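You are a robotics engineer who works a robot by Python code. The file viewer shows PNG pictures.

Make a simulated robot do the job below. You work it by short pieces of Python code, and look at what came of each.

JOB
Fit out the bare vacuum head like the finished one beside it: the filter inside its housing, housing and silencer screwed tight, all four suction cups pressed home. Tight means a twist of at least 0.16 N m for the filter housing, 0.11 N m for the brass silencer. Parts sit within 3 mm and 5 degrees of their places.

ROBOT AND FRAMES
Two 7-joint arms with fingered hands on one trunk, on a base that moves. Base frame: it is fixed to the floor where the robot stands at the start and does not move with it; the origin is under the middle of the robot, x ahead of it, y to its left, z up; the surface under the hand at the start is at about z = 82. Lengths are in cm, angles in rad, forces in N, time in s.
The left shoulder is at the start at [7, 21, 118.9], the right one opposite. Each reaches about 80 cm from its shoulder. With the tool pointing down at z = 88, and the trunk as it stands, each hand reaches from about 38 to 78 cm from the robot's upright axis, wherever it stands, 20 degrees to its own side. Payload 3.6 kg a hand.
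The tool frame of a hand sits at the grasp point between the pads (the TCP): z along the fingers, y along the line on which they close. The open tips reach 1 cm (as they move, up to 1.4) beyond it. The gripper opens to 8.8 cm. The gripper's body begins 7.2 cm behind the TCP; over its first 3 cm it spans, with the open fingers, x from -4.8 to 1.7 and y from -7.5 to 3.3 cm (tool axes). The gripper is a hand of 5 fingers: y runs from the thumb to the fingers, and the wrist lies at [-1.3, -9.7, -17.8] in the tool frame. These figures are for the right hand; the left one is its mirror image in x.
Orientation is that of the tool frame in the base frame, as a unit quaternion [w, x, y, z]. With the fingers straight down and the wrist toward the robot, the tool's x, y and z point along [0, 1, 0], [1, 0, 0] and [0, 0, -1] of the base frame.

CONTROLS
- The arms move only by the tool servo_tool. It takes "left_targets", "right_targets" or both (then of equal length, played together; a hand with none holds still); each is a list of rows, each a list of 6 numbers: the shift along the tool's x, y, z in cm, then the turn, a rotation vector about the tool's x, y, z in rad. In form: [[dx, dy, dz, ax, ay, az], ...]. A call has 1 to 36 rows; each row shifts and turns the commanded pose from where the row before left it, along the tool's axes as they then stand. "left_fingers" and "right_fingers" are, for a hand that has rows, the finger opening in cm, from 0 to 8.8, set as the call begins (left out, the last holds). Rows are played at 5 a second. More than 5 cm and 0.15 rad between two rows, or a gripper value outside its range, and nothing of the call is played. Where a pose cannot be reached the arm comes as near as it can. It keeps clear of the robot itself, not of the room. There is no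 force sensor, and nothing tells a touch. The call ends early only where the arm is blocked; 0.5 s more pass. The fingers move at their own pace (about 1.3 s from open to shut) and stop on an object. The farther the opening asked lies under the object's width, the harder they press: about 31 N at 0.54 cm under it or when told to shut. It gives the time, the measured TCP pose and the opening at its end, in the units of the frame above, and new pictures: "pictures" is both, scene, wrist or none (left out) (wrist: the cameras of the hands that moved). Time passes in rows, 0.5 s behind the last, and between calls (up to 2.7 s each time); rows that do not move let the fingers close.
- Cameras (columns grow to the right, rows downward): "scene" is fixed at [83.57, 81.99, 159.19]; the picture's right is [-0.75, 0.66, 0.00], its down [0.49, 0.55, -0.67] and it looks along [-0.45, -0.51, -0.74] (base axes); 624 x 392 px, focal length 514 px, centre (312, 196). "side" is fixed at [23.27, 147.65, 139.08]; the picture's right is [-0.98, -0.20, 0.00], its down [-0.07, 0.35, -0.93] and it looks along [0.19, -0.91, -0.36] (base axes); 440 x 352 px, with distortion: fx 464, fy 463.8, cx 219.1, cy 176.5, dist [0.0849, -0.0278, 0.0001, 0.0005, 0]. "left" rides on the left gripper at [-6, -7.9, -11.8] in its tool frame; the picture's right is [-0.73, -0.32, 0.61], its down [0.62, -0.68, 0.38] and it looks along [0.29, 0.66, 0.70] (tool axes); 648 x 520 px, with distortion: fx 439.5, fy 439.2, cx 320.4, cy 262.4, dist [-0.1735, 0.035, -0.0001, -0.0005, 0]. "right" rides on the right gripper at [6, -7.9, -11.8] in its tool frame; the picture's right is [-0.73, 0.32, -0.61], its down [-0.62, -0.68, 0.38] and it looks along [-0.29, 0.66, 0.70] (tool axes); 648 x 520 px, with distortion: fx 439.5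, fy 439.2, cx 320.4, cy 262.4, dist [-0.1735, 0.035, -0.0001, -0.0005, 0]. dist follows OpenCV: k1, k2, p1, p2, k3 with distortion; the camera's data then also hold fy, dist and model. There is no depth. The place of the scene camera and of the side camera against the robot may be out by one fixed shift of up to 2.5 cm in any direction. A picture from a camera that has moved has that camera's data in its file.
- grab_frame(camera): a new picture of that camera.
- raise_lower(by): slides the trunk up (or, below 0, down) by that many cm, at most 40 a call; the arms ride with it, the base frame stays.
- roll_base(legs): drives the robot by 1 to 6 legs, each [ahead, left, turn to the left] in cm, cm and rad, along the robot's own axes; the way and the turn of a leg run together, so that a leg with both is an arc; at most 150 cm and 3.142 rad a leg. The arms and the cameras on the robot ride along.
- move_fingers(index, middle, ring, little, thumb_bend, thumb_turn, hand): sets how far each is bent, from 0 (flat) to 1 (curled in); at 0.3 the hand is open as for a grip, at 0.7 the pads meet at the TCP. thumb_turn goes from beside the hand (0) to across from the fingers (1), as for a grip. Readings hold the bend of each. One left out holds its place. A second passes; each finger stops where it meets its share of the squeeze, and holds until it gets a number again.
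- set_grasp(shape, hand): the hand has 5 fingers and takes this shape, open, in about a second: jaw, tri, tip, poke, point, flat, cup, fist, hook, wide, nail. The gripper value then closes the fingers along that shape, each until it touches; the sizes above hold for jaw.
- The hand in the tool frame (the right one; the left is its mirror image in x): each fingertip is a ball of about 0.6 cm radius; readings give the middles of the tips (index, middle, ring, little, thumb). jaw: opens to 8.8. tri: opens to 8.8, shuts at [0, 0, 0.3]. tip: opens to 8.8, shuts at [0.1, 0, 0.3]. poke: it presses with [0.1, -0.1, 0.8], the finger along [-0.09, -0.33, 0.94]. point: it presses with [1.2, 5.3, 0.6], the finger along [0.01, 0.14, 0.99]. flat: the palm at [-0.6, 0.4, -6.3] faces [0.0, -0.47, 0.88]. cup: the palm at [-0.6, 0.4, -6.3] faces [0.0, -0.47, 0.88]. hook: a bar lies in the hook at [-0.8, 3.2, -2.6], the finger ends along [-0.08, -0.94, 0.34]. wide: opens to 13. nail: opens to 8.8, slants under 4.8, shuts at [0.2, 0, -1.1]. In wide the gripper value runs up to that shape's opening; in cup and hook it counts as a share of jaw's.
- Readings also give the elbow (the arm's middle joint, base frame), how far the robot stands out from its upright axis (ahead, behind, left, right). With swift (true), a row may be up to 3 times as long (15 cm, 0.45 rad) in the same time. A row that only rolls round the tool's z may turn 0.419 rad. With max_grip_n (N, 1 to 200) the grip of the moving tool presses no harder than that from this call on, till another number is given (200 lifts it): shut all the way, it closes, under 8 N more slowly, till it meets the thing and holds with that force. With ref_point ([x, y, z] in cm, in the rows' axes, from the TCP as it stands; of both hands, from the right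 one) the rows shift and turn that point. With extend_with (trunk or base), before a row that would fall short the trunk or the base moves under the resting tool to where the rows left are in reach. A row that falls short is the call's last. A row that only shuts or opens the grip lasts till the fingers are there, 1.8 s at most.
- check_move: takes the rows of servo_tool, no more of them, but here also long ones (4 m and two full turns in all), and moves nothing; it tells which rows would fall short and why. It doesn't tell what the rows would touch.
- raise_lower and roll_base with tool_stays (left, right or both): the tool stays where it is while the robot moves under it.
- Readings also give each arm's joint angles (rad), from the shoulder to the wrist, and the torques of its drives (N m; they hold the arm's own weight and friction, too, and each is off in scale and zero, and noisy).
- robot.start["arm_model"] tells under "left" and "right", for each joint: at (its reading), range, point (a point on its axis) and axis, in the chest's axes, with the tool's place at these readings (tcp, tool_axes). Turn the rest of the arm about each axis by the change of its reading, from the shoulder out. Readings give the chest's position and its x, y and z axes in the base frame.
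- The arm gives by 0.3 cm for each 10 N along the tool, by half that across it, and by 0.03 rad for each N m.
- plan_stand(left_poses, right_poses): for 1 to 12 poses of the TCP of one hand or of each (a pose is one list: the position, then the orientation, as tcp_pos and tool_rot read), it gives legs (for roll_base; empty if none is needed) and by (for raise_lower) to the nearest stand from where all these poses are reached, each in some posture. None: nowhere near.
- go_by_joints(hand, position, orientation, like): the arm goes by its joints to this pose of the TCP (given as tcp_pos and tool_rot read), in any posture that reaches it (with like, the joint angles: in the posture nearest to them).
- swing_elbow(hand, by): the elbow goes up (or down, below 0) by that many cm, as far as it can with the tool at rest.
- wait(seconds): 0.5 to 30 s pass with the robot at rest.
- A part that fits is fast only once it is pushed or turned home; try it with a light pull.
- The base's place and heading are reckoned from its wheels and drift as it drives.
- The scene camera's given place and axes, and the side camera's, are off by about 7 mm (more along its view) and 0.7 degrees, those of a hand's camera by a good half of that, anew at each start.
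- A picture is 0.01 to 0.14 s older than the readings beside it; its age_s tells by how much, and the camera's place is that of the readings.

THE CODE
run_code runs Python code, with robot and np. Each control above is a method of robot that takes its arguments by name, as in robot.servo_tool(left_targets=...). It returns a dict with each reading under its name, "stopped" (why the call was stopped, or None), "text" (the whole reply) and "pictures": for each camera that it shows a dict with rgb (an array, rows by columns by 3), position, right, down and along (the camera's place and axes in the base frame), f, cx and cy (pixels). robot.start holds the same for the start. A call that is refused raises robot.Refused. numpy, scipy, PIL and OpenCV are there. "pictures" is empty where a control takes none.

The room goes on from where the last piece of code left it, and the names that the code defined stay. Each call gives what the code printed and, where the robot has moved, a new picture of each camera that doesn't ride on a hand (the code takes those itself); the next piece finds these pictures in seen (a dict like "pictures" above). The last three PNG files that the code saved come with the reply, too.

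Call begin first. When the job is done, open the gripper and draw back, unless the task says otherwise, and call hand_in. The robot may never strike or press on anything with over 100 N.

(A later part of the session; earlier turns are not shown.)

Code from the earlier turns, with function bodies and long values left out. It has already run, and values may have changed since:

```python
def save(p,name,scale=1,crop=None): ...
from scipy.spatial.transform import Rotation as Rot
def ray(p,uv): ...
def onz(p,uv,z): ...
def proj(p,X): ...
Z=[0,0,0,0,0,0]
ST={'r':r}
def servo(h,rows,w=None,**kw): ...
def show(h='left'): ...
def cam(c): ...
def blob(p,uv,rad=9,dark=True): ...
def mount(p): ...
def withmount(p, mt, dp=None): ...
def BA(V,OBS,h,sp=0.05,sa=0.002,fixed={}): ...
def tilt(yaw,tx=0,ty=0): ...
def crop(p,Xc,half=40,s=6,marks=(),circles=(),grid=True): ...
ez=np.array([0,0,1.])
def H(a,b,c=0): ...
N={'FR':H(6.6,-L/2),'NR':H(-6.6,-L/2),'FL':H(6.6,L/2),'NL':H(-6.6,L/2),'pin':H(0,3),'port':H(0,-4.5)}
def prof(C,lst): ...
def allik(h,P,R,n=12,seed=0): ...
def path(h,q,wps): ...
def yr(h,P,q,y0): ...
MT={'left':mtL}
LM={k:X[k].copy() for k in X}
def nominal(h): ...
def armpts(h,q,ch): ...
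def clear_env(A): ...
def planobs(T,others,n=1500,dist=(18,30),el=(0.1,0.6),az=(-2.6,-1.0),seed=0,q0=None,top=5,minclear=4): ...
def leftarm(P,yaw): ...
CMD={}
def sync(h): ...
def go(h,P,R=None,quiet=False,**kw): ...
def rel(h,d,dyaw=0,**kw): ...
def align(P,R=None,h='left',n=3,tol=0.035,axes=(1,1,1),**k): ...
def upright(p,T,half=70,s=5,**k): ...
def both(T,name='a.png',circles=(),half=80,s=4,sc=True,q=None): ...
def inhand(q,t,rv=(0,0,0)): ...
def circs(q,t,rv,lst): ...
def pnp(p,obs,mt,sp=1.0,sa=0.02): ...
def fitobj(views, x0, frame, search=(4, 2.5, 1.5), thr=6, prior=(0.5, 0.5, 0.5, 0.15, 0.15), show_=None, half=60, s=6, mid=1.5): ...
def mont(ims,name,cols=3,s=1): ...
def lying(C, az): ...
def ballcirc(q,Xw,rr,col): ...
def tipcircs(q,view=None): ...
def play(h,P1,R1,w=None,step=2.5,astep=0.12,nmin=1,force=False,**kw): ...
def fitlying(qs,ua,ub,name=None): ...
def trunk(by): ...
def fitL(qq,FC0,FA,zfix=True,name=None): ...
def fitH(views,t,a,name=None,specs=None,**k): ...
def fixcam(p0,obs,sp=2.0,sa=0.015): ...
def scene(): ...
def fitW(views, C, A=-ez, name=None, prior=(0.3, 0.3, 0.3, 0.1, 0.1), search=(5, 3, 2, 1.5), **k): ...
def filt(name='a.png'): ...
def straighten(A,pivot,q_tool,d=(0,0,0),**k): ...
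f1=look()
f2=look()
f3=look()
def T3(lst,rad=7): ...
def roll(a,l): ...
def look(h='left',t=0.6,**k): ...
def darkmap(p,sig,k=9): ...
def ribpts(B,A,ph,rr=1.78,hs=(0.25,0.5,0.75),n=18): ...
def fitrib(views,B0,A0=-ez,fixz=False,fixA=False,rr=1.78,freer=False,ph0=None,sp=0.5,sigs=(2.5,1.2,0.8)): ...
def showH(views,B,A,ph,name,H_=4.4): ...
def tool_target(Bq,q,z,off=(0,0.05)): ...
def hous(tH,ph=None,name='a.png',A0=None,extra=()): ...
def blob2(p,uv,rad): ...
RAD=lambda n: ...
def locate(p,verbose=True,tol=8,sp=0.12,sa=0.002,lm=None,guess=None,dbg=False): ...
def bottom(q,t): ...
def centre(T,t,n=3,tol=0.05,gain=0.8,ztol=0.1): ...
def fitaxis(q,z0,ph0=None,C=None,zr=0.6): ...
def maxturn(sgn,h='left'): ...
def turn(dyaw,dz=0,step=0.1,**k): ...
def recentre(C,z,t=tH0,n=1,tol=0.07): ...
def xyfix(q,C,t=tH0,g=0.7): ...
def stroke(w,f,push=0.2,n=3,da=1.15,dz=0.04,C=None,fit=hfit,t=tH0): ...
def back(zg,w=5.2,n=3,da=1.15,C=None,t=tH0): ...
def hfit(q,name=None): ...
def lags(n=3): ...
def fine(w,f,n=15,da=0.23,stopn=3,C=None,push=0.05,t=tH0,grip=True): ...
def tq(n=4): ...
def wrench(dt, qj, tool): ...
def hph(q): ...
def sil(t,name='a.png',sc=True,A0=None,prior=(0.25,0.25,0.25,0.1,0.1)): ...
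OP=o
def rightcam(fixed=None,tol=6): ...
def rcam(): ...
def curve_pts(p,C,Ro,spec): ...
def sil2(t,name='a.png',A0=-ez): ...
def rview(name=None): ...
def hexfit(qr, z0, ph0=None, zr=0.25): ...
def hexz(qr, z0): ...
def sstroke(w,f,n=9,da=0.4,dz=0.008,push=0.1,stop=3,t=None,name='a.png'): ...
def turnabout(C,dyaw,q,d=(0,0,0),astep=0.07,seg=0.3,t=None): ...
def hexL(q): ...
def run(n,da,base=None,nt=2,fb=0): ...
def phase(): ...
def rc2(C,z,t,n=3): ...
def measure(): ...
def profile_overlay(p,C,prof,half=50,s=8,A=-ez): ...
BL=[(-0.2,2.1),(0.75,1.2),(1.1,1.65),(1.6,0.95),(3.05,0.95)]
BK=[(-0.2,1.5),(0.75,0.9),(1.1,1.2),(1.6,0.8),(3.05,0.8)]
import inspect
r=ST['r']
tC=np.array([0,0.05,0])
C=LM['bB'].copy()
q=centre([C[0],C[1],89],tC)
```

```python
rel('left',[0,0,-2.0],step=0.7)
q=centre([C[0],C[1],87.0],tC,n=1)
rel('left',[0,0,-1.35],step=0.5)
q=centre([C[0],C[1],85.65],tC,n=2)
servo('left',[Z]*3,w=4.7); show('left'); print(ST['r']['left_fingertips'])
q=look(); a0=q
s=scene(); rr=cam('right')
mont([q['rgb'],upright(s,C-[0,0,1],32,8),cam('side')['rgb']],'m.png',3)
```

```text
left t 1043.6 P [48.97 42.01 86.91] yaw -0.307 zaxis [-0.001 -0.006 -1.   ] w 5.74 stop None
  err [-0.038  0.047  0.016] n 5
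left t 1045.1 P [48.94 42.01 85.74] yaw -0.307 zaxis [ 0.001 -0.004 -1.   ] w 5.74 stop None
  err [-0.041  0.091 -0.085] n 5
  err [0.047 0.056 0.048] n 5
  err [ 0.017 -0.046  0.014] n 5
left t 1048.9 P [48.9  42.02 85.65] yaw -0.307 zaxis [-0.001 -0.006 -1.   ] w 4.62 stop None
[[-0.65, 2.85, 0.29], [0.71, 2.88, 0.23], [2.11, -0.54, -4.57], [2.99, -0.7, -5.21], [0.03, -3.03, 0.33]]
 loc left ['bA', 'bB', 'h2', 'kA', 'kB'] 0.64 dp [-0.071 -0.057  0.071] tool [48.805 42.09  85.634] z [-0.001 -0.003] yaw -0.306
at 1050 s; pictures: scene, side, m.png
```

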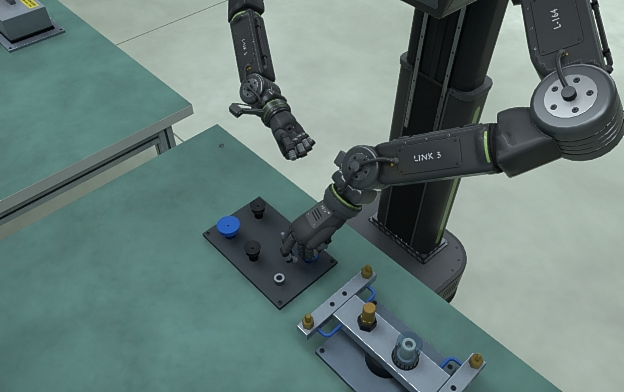

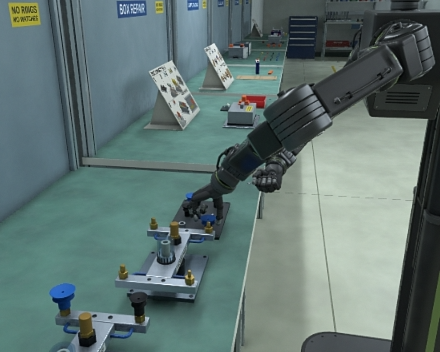

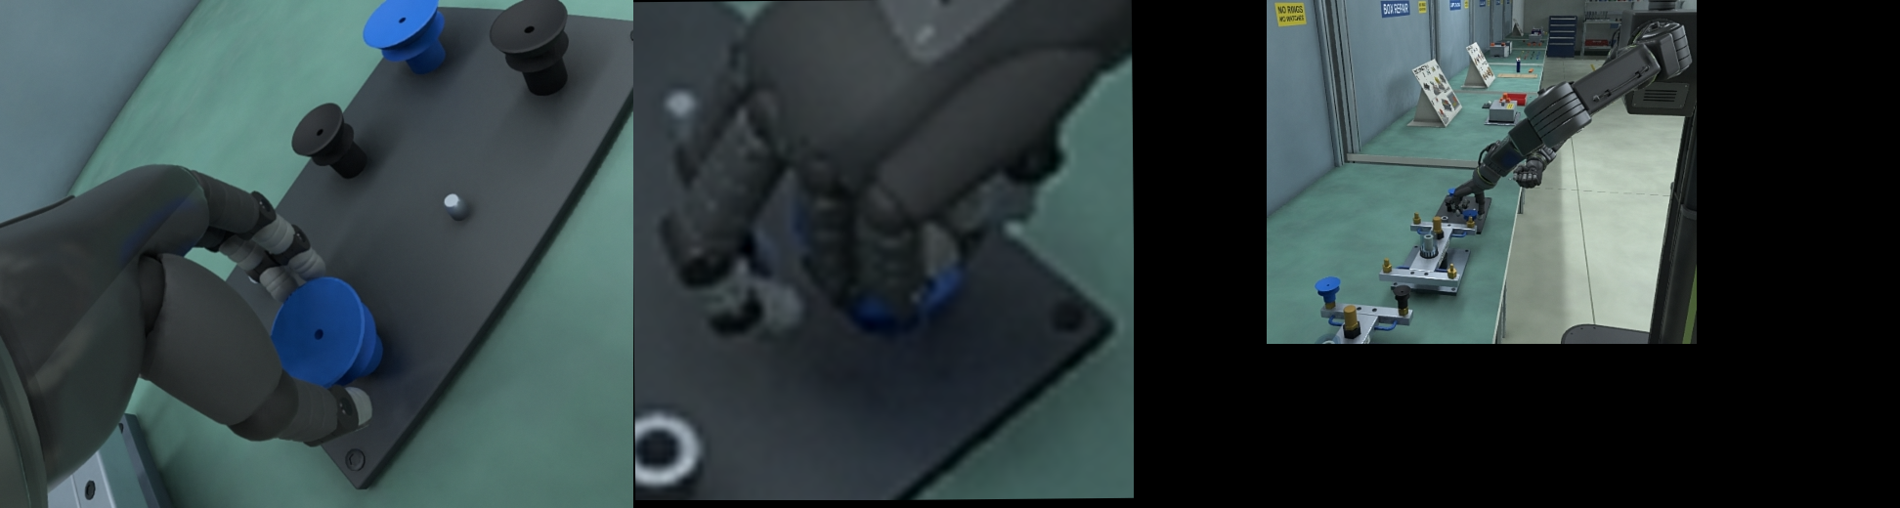

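```python
LMall=dict(LM); LM.pop('bB')
ims=[]
for w in (4.3,3.95,3.6):
    servo('left',[Z]*4,w=w,max_grip_n=7); r=ST['r']; print(w,r['left_width'],r['left_fingertips'],r['left_bend'])
    q=look(); ims.append(crop(q,C,90,3,marks=[C],circles=[(C+0.2*ez,2.1)]))
    if r['left_width']>w+0.12: break
mont(ims,'m.png',3)
```

```text
4.3 4.32 [[-0.71, 2.8, 0.29], [0.71, 2.71, 0.34], [2.11, -0.54, -4.57], [3.08, -0.78, -5.23], [0.01, -2.79, 0.16]] [0.5, 0.51, 0.95, 0.96, 0.5, 1.0]
 loc left ['bA', 'h2', 'kA', 'kB'] 0.62 dp [-0.074 -0.055  0.068] tool [48.801 42.093 85.632] z [-0.001 -0.003] yaw -0.306
3.95 3.95 [[-0.72, 2.65, 0.28], [0.8, 2.58, 0.32], [2.11, -0.54, -4.57], [2.97, -0.72, -5.22], [0.03, -2.7, 0.27]] [0.52, 0.52, 0.95, 0.96, 0.52, 1.0]
 loc left ['bA', 'h2', 'kA', 'kB'] 0.63 dp [-0.076 -0.054  0.067] tool [48.8   42.094 85.631] z [-0.001 -0.003] yaw -0.306
3.6 3.62 [[-0.7, 2.36, 0.22], [0.75, 2.33, 0.33], [2.11, -0.54, -4.57], [3.06, -0.7, -5.23], [0.03, -2.5, 0.21]] [0.54, 0.54, 0.95, 0.96, 0.53, 1.0]
 loc left ['bA', 'h2', 'kA', 'kB'] 0.62 dp [-0.075 -0.055  0.068] tool [48.801 42.093 85.631] z [-0.001 -0.003] yaw -0.306
at 1055 s; pictures: scene, side, m.png
```

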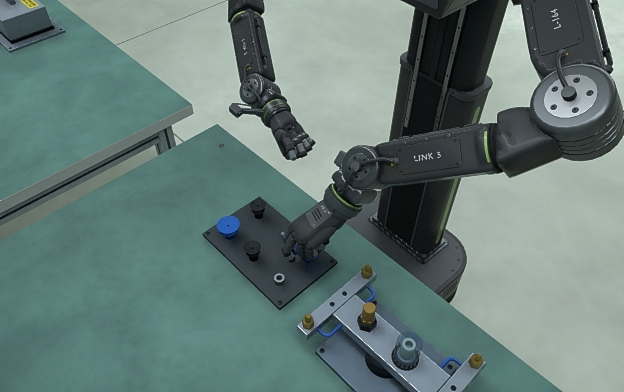

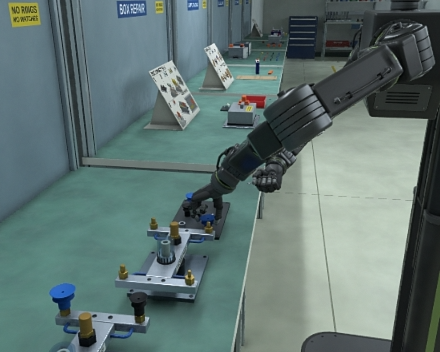

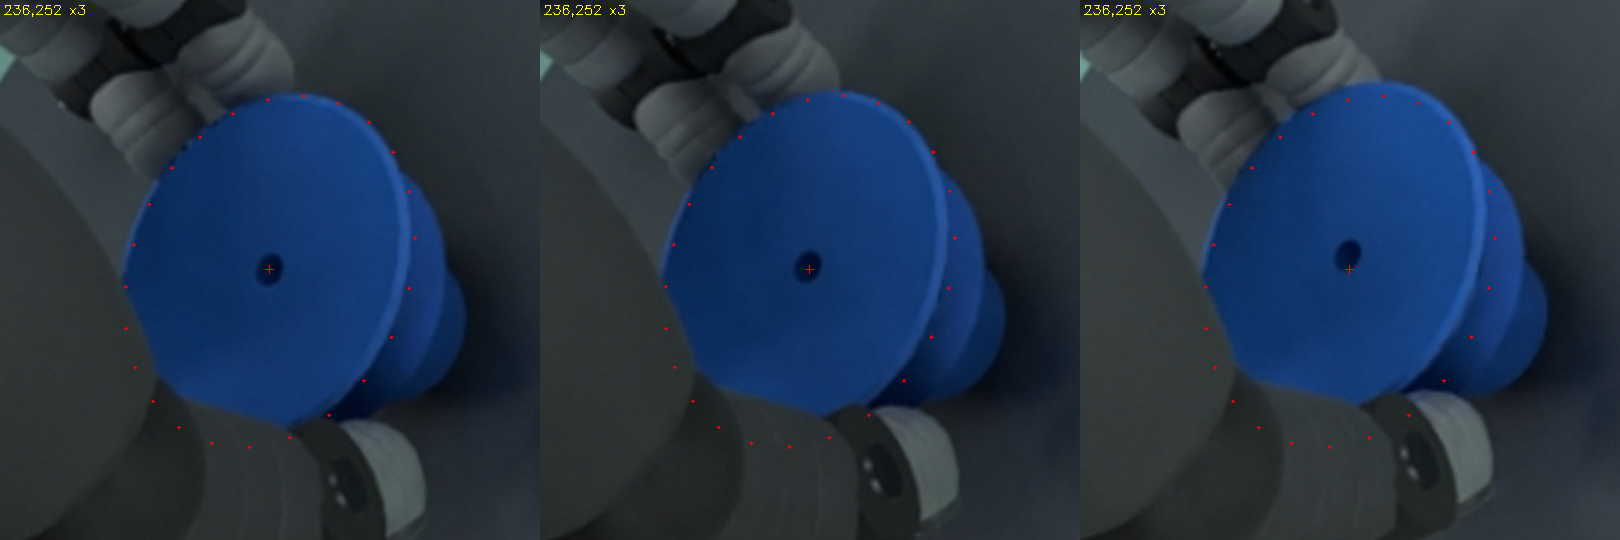

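```python
ims=[]
R0=CMD['left'][1]
rel('left',-0.08*R0[:,1],quiet=True)
for w in (3.28,):
    servo('left',[Z]*4,w=w,max_grip_n=7); r=ST['r']; print(w,r['left_width'],r['left_fingertips'],r['left_bend'])
    q=look(); ims.append(crop(q,C,90,4,marks=[C],circles=[(C+0.2*ez,2.1)]))
ims.append(upright(scene(),C-[0,0,1],32,10))
mont(ims,'m.png',3)
```

```text
3.28 2.92 [[-0.67, 2.13, 0.32], [0.8, 2.1, 0.28], [2.1, -0.5, -5.05], [2.94, -0.58, -5.52], [-0.03, -2.01, 0.3]] [0.56, 0.57, 0.98, 0.99, 0.57, 1.0]
 loc left ['bA', 'h2', 'kA', 'kB'] 0.62 dp [-0.072 -0.051  0.061] tool [48.763 42.117 85.654] z [-0.001 -0.003] yaw -0.306
at 1057 s; pictures: scene, side, m.png
```

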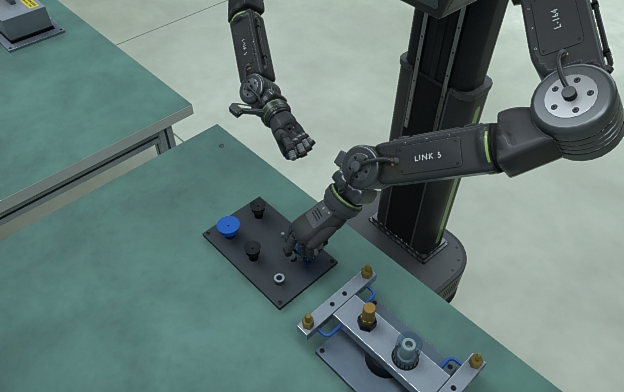

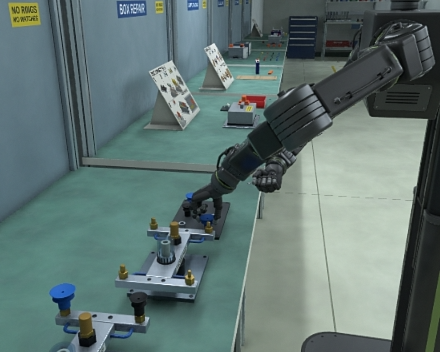

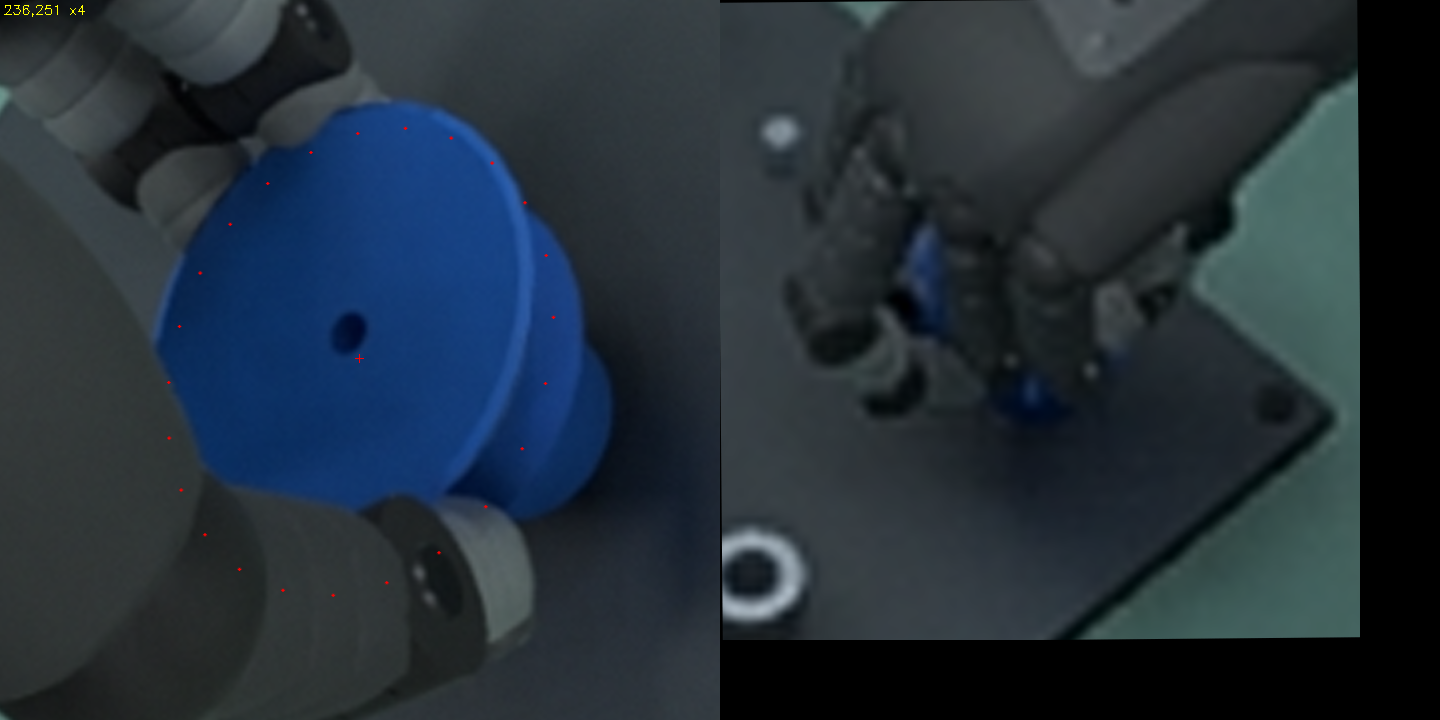

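```python
a1=q
b=blob2(q,proj(q,C)+[-2.5,-6.5],14); print(b)
rel('left',[0,0,0.5],step=0.25); q=look(); r=ST['r']; print(r['left_width'],r['left_fingertips'])
b=blob2(q,b[0],14); print(b)
a2=q
mont([crop(a1,(330,340),90,4),crop(a2,(330,340),90,4)],'m.png',2)
```

```text
(array([323.137, 334.211]), 66.0, 0.9975881001068483)
left t 1057.8 P [48.89 42.16 86.14] yaw -0.307 zaxis [-0.001 -0.006 -1.   ] w 2.88 stop None
 loc left ['bA', 'h2', 'kA', 'kB'] 0.53 dp [-0.062 -0.066 -0.072] tool [48.774 42.021 86.209] z [ 0.    -0.002] yaw -0.305
2.88 [[-0.67, 2.13, 0.32], [0.8, 2.1, 0.28], [2.11, -0.5, -4.68], [3.13, -0.69, -5.26], [0.02, -2.19, 0.26]]
(array([323.051, 334.335]), 66.9375, 0.9981564285421068)
at 1058 s; pictures: scene, side, m.png
```

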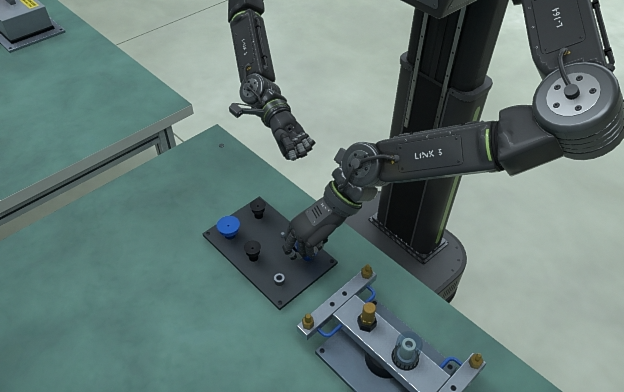

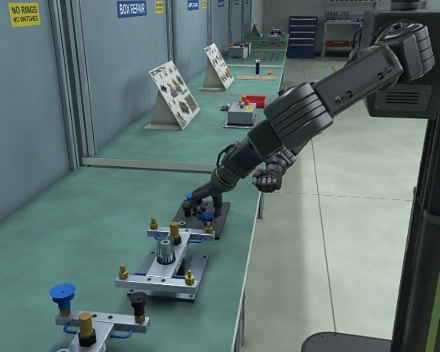

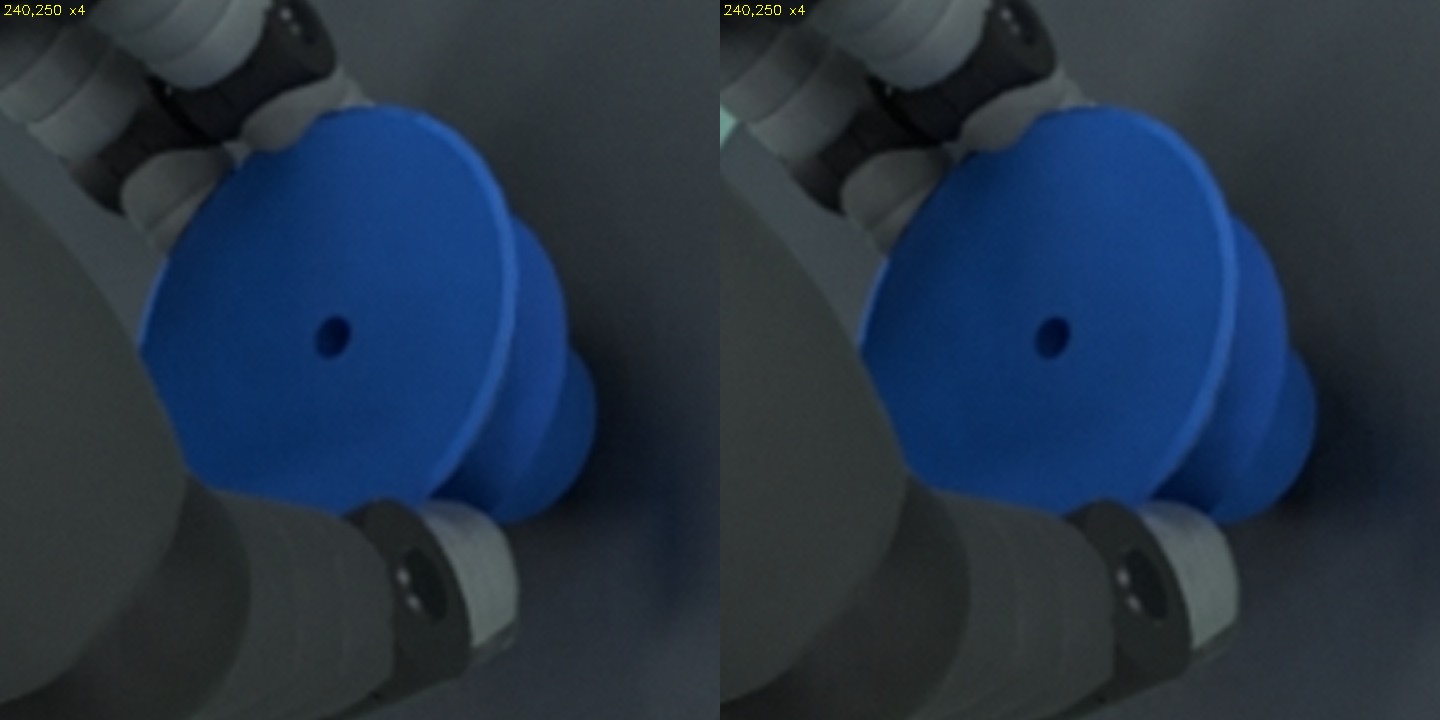

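```python
rel('left',[0,0,2.0],step=0.4); rel('left',[0,0,2.0],step=0.8)
q=look(); r=ST['r']; print(r['left_width'],r['left_fingertips'])
b=blob2(q,b[0],14); print(b)
a3=q
P,R=q['tool']
Cd=onz(q,b[0],P[2]+0.0); print(Cd, R.T@(Cd-P))
mont([q['rgb'],profile_overlay(q,Cd,BL,half=80,s=4),upright(scene(),Cd-[0,0,1],32,10)],'m.png',3)
```

```text
left t 1059.9 P [48.81 42.05 88.08] yaw -0.307 zaxis [-0.001 -0.006 -1.   ] w 2.88 stop None
left t 1060.9 P [48.8  42.04 90.18] yaw -0.307 zaxis [-0.001 -0.006 -1.   ] w 2.88 stop None
 loc left ['bA', 'h1', 'h2', 'kA', 'kB'] 0.67 dp [-0.043 -0.116  0.056] tool [48.794 42.057 90.217] z [-0.001 -0.004] yaw -0.306
2.88 [[-0.67, 2.13, 0.32], [0.8, 2.1, 0.28], [2.11, -0.5, -4.68], [3.13, -0.69, -5.26], [0.02, -2.19, 0.26]]
(array([323.038, 334.375]), 67.5, 0.9987704469537598)
[49.143 41.882 90.217] [-0.062  0.386  0.   ]
at 1062 s; pictures: scene, side, m.png
```

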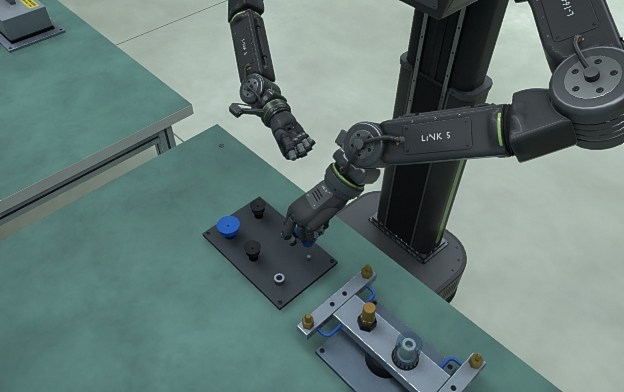

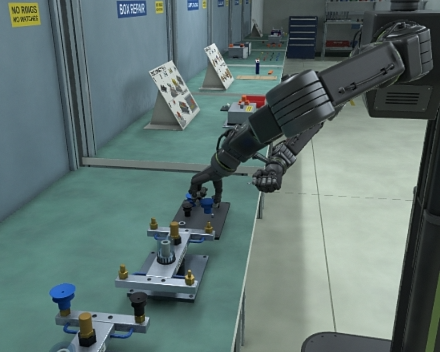

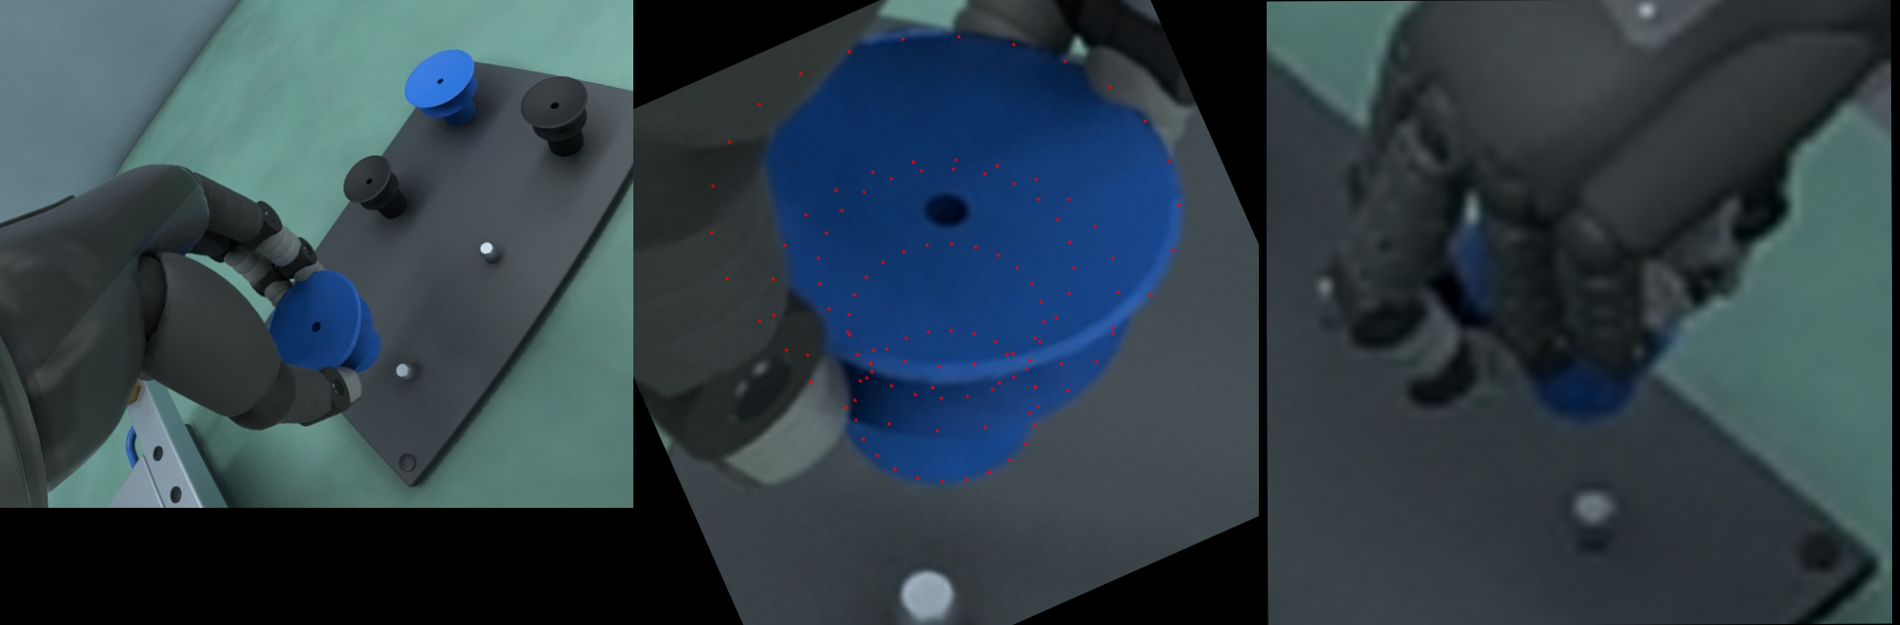

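```python
rel('left',[0,0,6.5],step=1.2)
FR=N['FR']
go('left',[FR[0]-0.2,FR[1]+0.1,96.7],-0.3,step=1.2)
q=look(); b=blob2(q,b[0],14); print(b, ST['r']['left_width'])
rr=cam('right')
mont([q,rr],'m.png',2)
```

```text
left t 1063.2 P [49.   42.16 96.78] yaw -0.307 zaxis [-0.001 -0.006 -1.   ] w 2.88 stop None
left t 1066.5 P [59.14 54.24 96.68] yaw -0.304 zaxis [-0.005 -0.006 -1.   ] w 2.88 stop None
 loc left ['b1', 'h1', 'h2'] 0.07 dp [-0.172 -0.065 -0.03 ] tool [59.203 54.264 96.655] z [-0.001 -0.007] yaw -0.305
(array([323.006, 334.312]), 68.9375, 0.9978870602010004) 2.88
at 1067 s; pictures: scene, side, m.png
```

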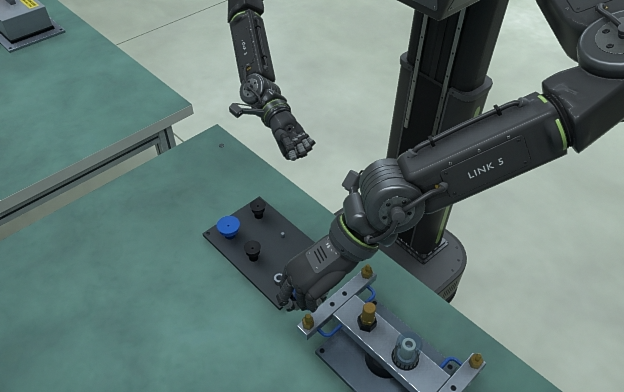

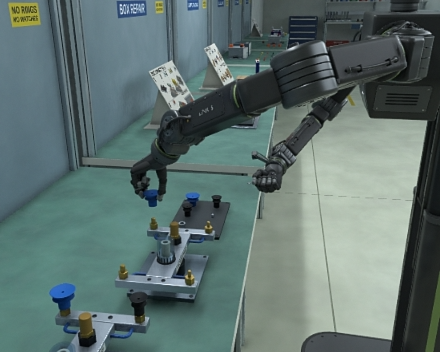

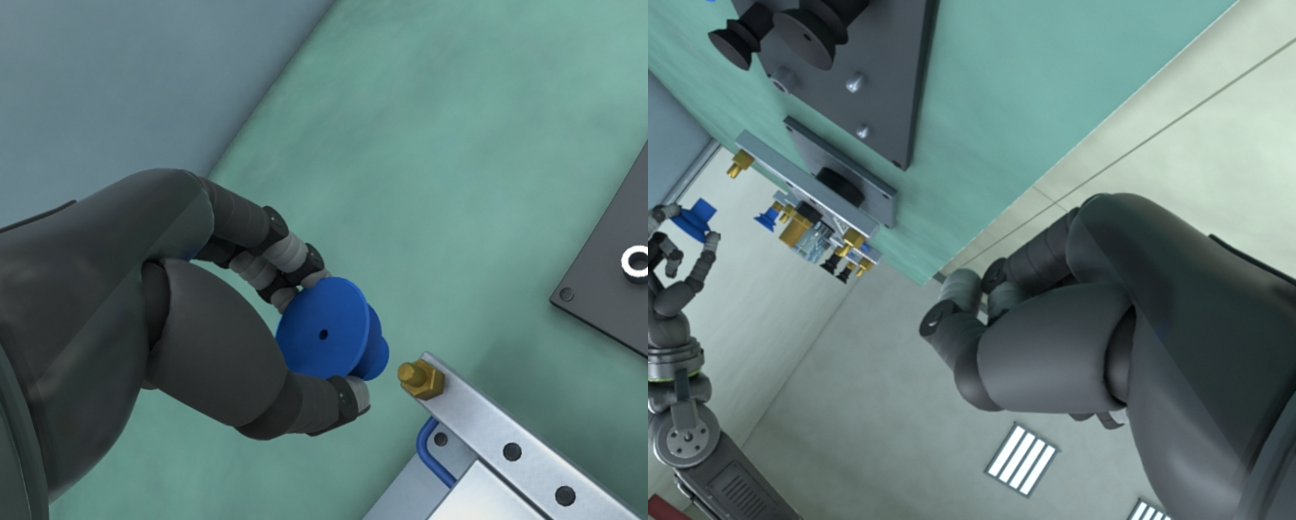

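```python
Rr=Rot.from_euler('z',-0.25).as_matrix()@OP[2]
go('right',[39.5,42,92.7],Rr,step=2)
go('left',[FR[0]-0.25,FR[1]+0.1,95.0],-0.3,step=0.8)
q=look(); b=blob2(q,b[0],14); print(b, ST['r']['left_width'])
rr=cam('right')
mont([q,rr],'m.png',2)
T=FR+[0,0,3.5]
mont([upright(rr,T,70,6),upright(q,FR+[0,0,2.5],70,6)],'m2.png',2)
```

```text
right t 1069.3 P [39.37 42.02 92.5 ] yaw 1.214 zaxis [0.385 0.773 0.505] w 0.02 stop None
left t 1071.0 P [59.11 54.23 94.86] yaw -0.305 zaxis [ 0.001 -0.004 -1.   ] w 2.88 stop None
 loc left ['b1', 'h1', 'h2'] 0.09 dp [-0.115 -0.104  0.006] tool [58.989 54.212 94.783] z [ 0.001 -0.006] yaw -0.306
(array([323.03 , 334.297]), 68.75, 0.9976601413822148) 2.88
at 1072 s; pictures: scene, side, m.png, m2.png
```

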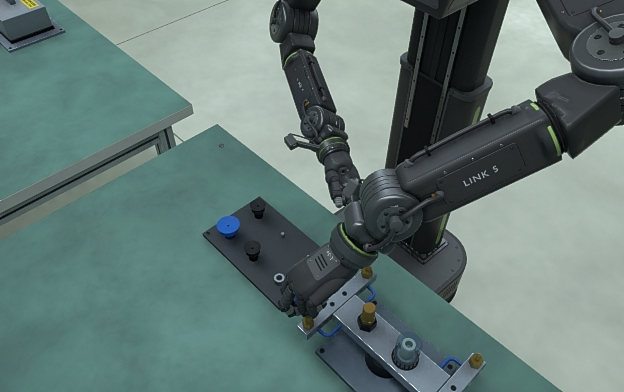

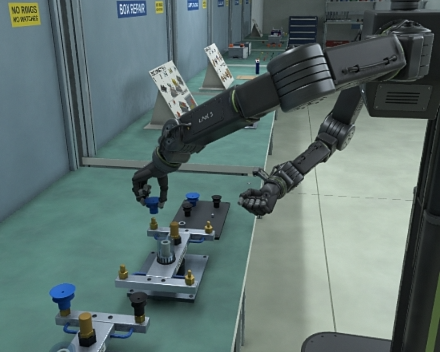

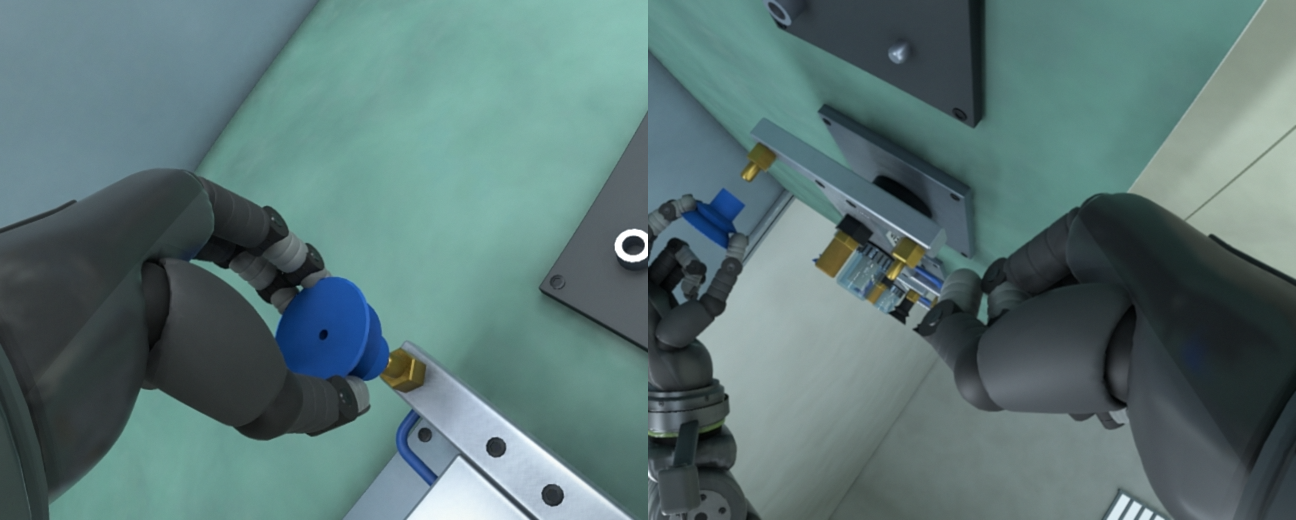

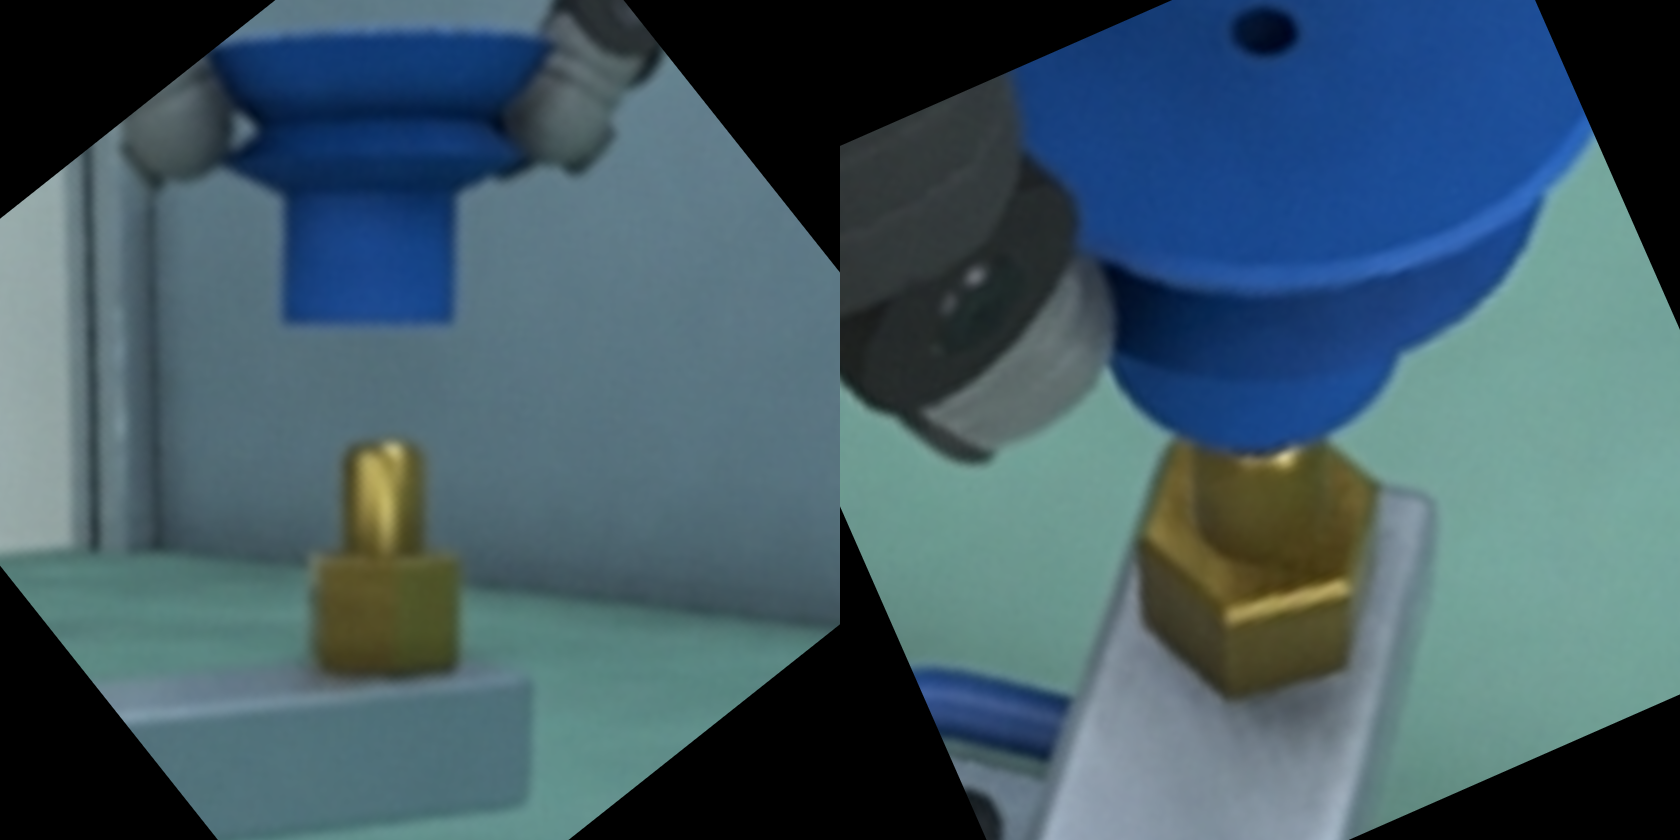

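```python
def rfix(rr,X,rn,guess=None,name=None):
    # shift the right camera so that the nipple at X is seen at its place
    p=dict(rr); p['position']=np.array(rr['position'])+(0 if guess is None else guess)
    T=X+[0,0,2.45]
    Cn,An=fitW([(p,[('l',0.35,1.1,rn),('c',0.02,rn*0.6,-1),('c',1.25,0.8,1)][:2])],T,name=name,prior=(0.3,0.3,0.3,0.002,0.002),search=(5,3,2,1.5),half=40,s=8,mid=0.8)
    p['position']=p['position']-(Cn-T); return p,p['position']-np.array(rr['position'])
print(proj(rr,FR+[0,0,2.45]))
im=crop(rr,FR+[0,0,2.45],40,10,circles=[(FR+[0,0,2.45],0.48),(FR+[0,0,1.2],0.48),(FR+[0,0,1.2],0.87),(FR,0.87)])
save(im,'m2.png')
```

```text
[ 98.427 166.725]
at 1072 s; pictures: m2.png
```

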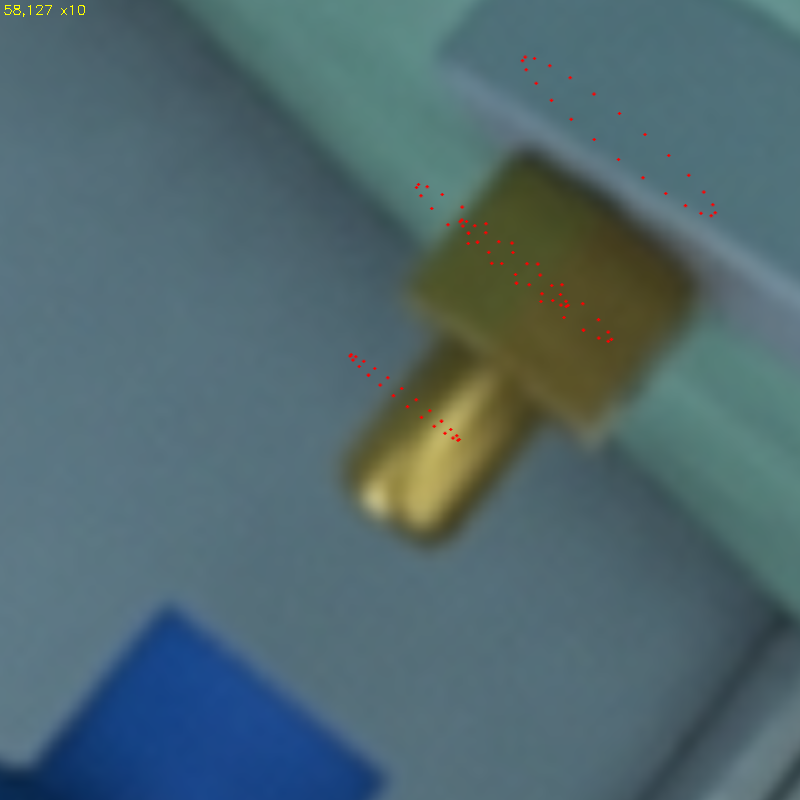

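```python
def rcal(): return withmount(cam('right'),MT['right'],np.zeros(6))
r1=withmount(rr,MT['right'],np.zeros(6))
print(proj(r1,FR+[0,0,2.45]))
def anchor(p,X,uv):
    p=dict(p);d=ray(p,uv);d=d/np.linalg.norm(d);v=X-np.array(p['position']);e=v-d*(v@d);p['position']=np.array(p['position'])+e;print('anchor',e);return p
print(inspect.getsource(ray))
r1=anchor(r1,FR+[0,0,2.45],np.array([58+38.3,127+52.5]))
r2,dd=rfix(r1,FR,0.46,name='m.png'); print(dd)
save(crop(r2,FR+[0,0,2.45],40,10,circles=[(FR+[0,0,2.45],0.46),(FR+[0,0,1.2],0.46),(FR+[0,0,1.2],0.87),(FR,0.87)]),'m2.png')
```

```text
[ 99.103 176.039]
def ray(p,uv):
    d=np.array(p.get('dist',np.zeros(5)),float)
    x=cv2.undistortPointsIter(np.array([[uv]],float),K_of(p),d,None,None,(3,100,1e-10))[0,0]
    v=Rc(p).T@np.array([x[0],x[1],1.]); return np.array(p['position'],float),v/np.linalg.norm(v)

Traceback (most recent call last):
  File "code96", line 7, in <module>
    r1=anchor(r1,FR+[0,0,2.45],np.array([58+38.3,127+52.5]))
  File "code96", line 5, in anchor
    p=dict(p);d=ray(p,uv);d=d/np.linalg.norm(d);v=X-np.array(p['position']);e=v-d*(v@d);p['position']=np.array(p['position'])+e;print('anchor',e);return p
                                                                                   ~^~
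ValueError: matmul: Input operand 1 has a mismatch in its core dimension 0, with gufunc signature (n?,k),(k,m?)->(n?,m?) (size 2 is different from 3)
at 1072 s; pictures: none, as the robot has not moved
```

```python
def anchor(p,X,uv):
    p=dict(p);_,d=ray(p,uv);v=X-np.array(p['position']);e=v-d*(v@d);p['position']=np.array(p['position'])+e;print('anchor',e);return p
r1=anchor(r1,FR+[0,0,2.45],np.array([58+38.3,127+52.5]))
r2,dd=rfix(r1,FR,0.46,name='m.png'); print(dd)
save(crop(r2,FR+[0,0,2.45],40,10,circles=[(FR+[0,0,2.45],0.46),(FR+[0,0,1.2],0.46),(FR+[0,0,1.2],0.87),(FR,0.87)]),'m2.png')
P,R=q['tool']; Cd=P+R@np.array([-0.08,0.36,-0.04])
SB_L=[('c',-0.2,2.12,-1),('c',3.05,0.96,1),('c',1.1,1.68,1)]
SB_R=[('l',1.8,2.9,0.96),('c',3.05,0.96,1)]
Cf,Af=fitW([(q,SB_L),(r2,SB_R)],Cd,name='m3.png',half=75,s=5)
print(Cf,Af,'in tool',R.T@(Cf-P),R.T@Af,'bottom',Cf+3.05*Af,FR)
```

```text
anchor [-0.01  -0.011 -0.319]
 fit [-0.433 -0.258  0.123  0.     0.   ] n 29 inl 25 med px 0.11
[0.258 0.433 0.123]
 fit [-0.135 -0.187 -0.261  0.005  0.046] n 73 inl 66 med px 0.21
[59.121 53.892 95.085] [-0.005  0.046 -0.999] in tool [-0.267  0.223 -0.3  ] [ 0.048 -0.021  0.999] bottom [59.105 54.032 92.038] [59.374 54.075 88.038]
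at 1072 s; pictures: m.png, m2.png, m3.png
```

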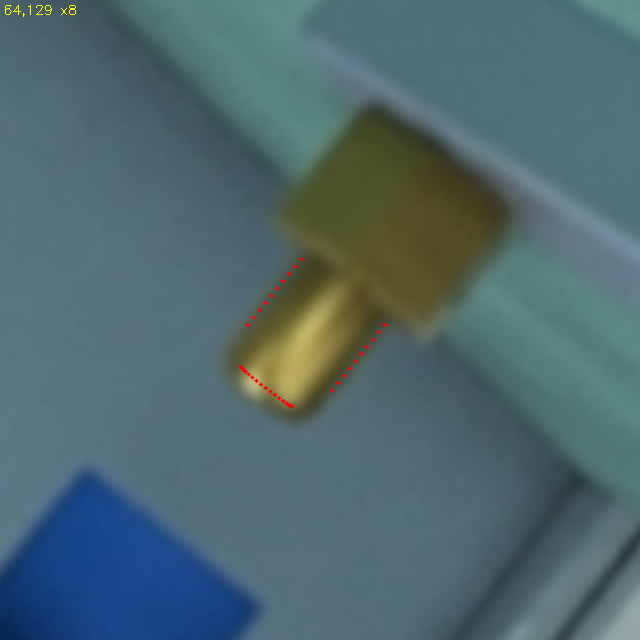

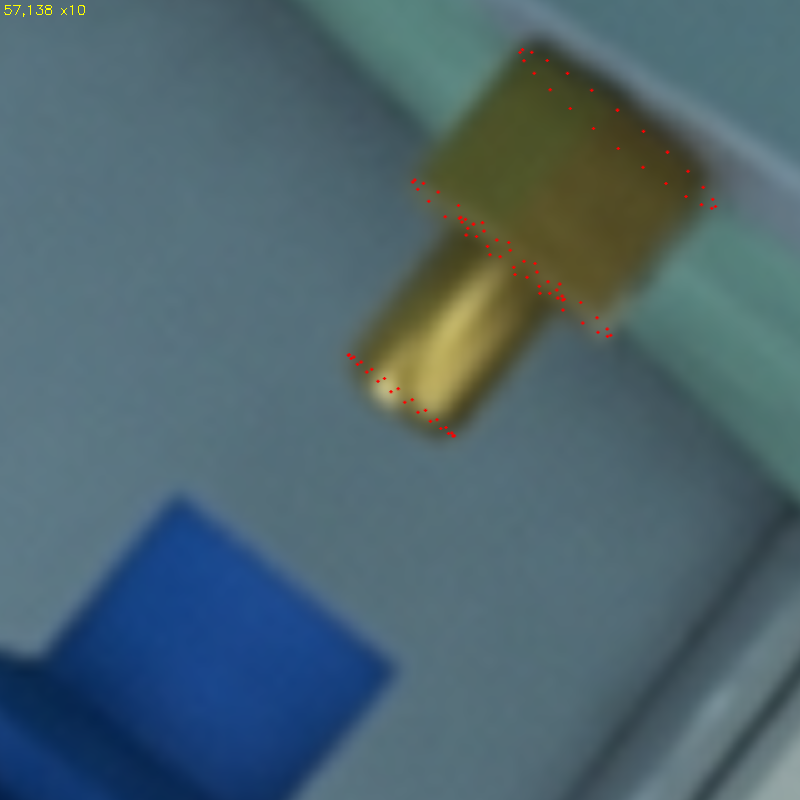

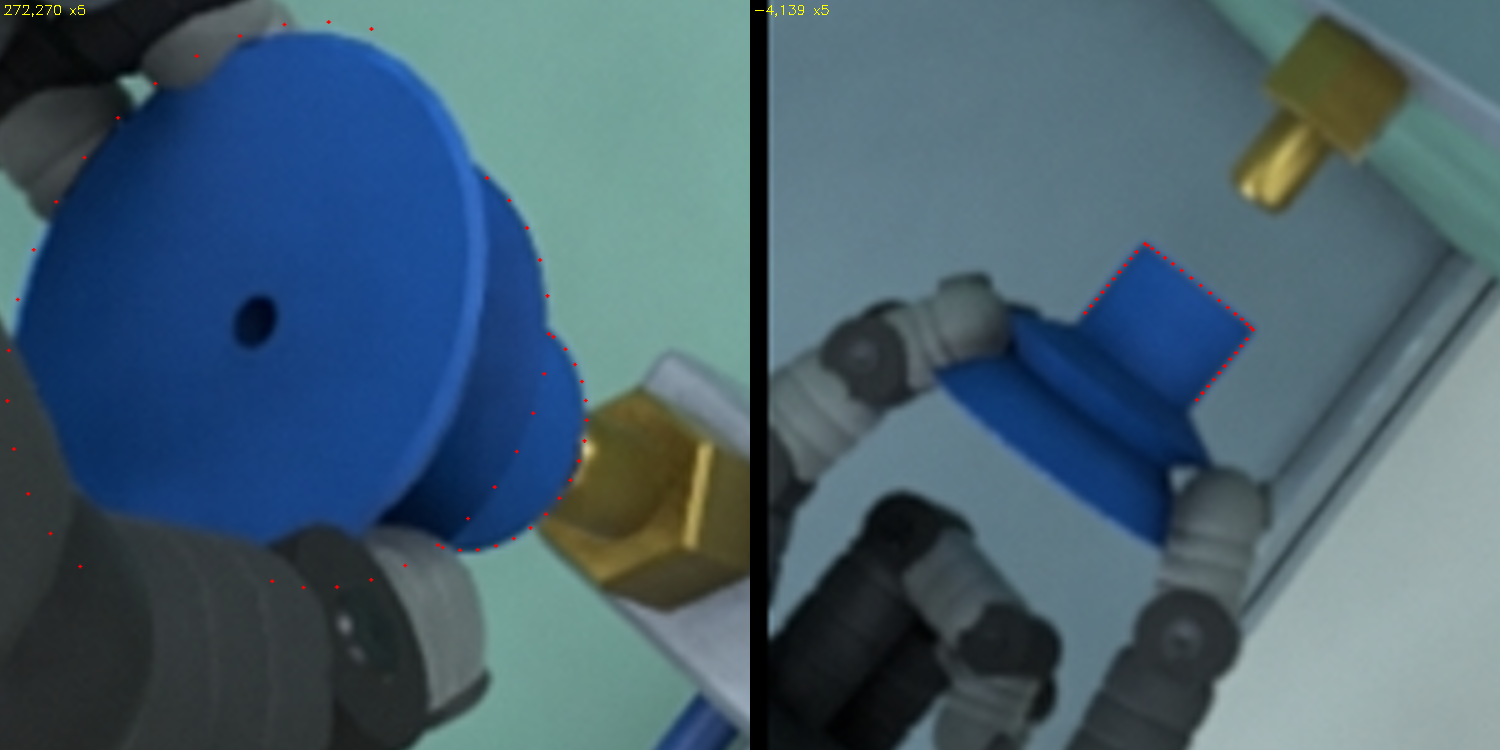

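```python
SB_L=[('c',-0.2,2.08,-1),('c',3.05,0.96,1),('c',1.1,1.68,1)]
Cf,Af=fitW([(q,SB_L),(r1,SB_R)],Cd,name='m3.png',half=75,s=5)
print(Cf,Af,'in tool',R.T@(Cf-P),R.T@Af,'bottom',Cf+3.05*Af,FR, proj(q,Cf),b[0])
def nip(X,rn): return [(X+[0,0,2.45],rn*0.7),(X+[0,0,2.25],rn),(X+[0,0,1.2],rn),(X+[0,0,1.2],0.87),(X,0.87)]
mont([crop(r1,FR+[0,0,1.5],35,10,circles=nip(FR,0.46)),crop(q,FR+[0,0,1.2],35,10,circles=nip(FR,0.46))],'m2.png')
```

```text
fit [-0.114 -0.111 -0.141  0.003  0.049] n 75 inl 70 med px 0.31
[59.197 53.913 94.966] [-0.003  0.049 -0.999] in tool [-0.223  0.289 -0.181] [ 0.051 -0.02   0.999] bottom [59.187 54.061 91.919] [59.374 54.075 88.038] [324.185 332.557] [323.03  334.297]
at 1072 s; pictures: m3.png, m2.png
```

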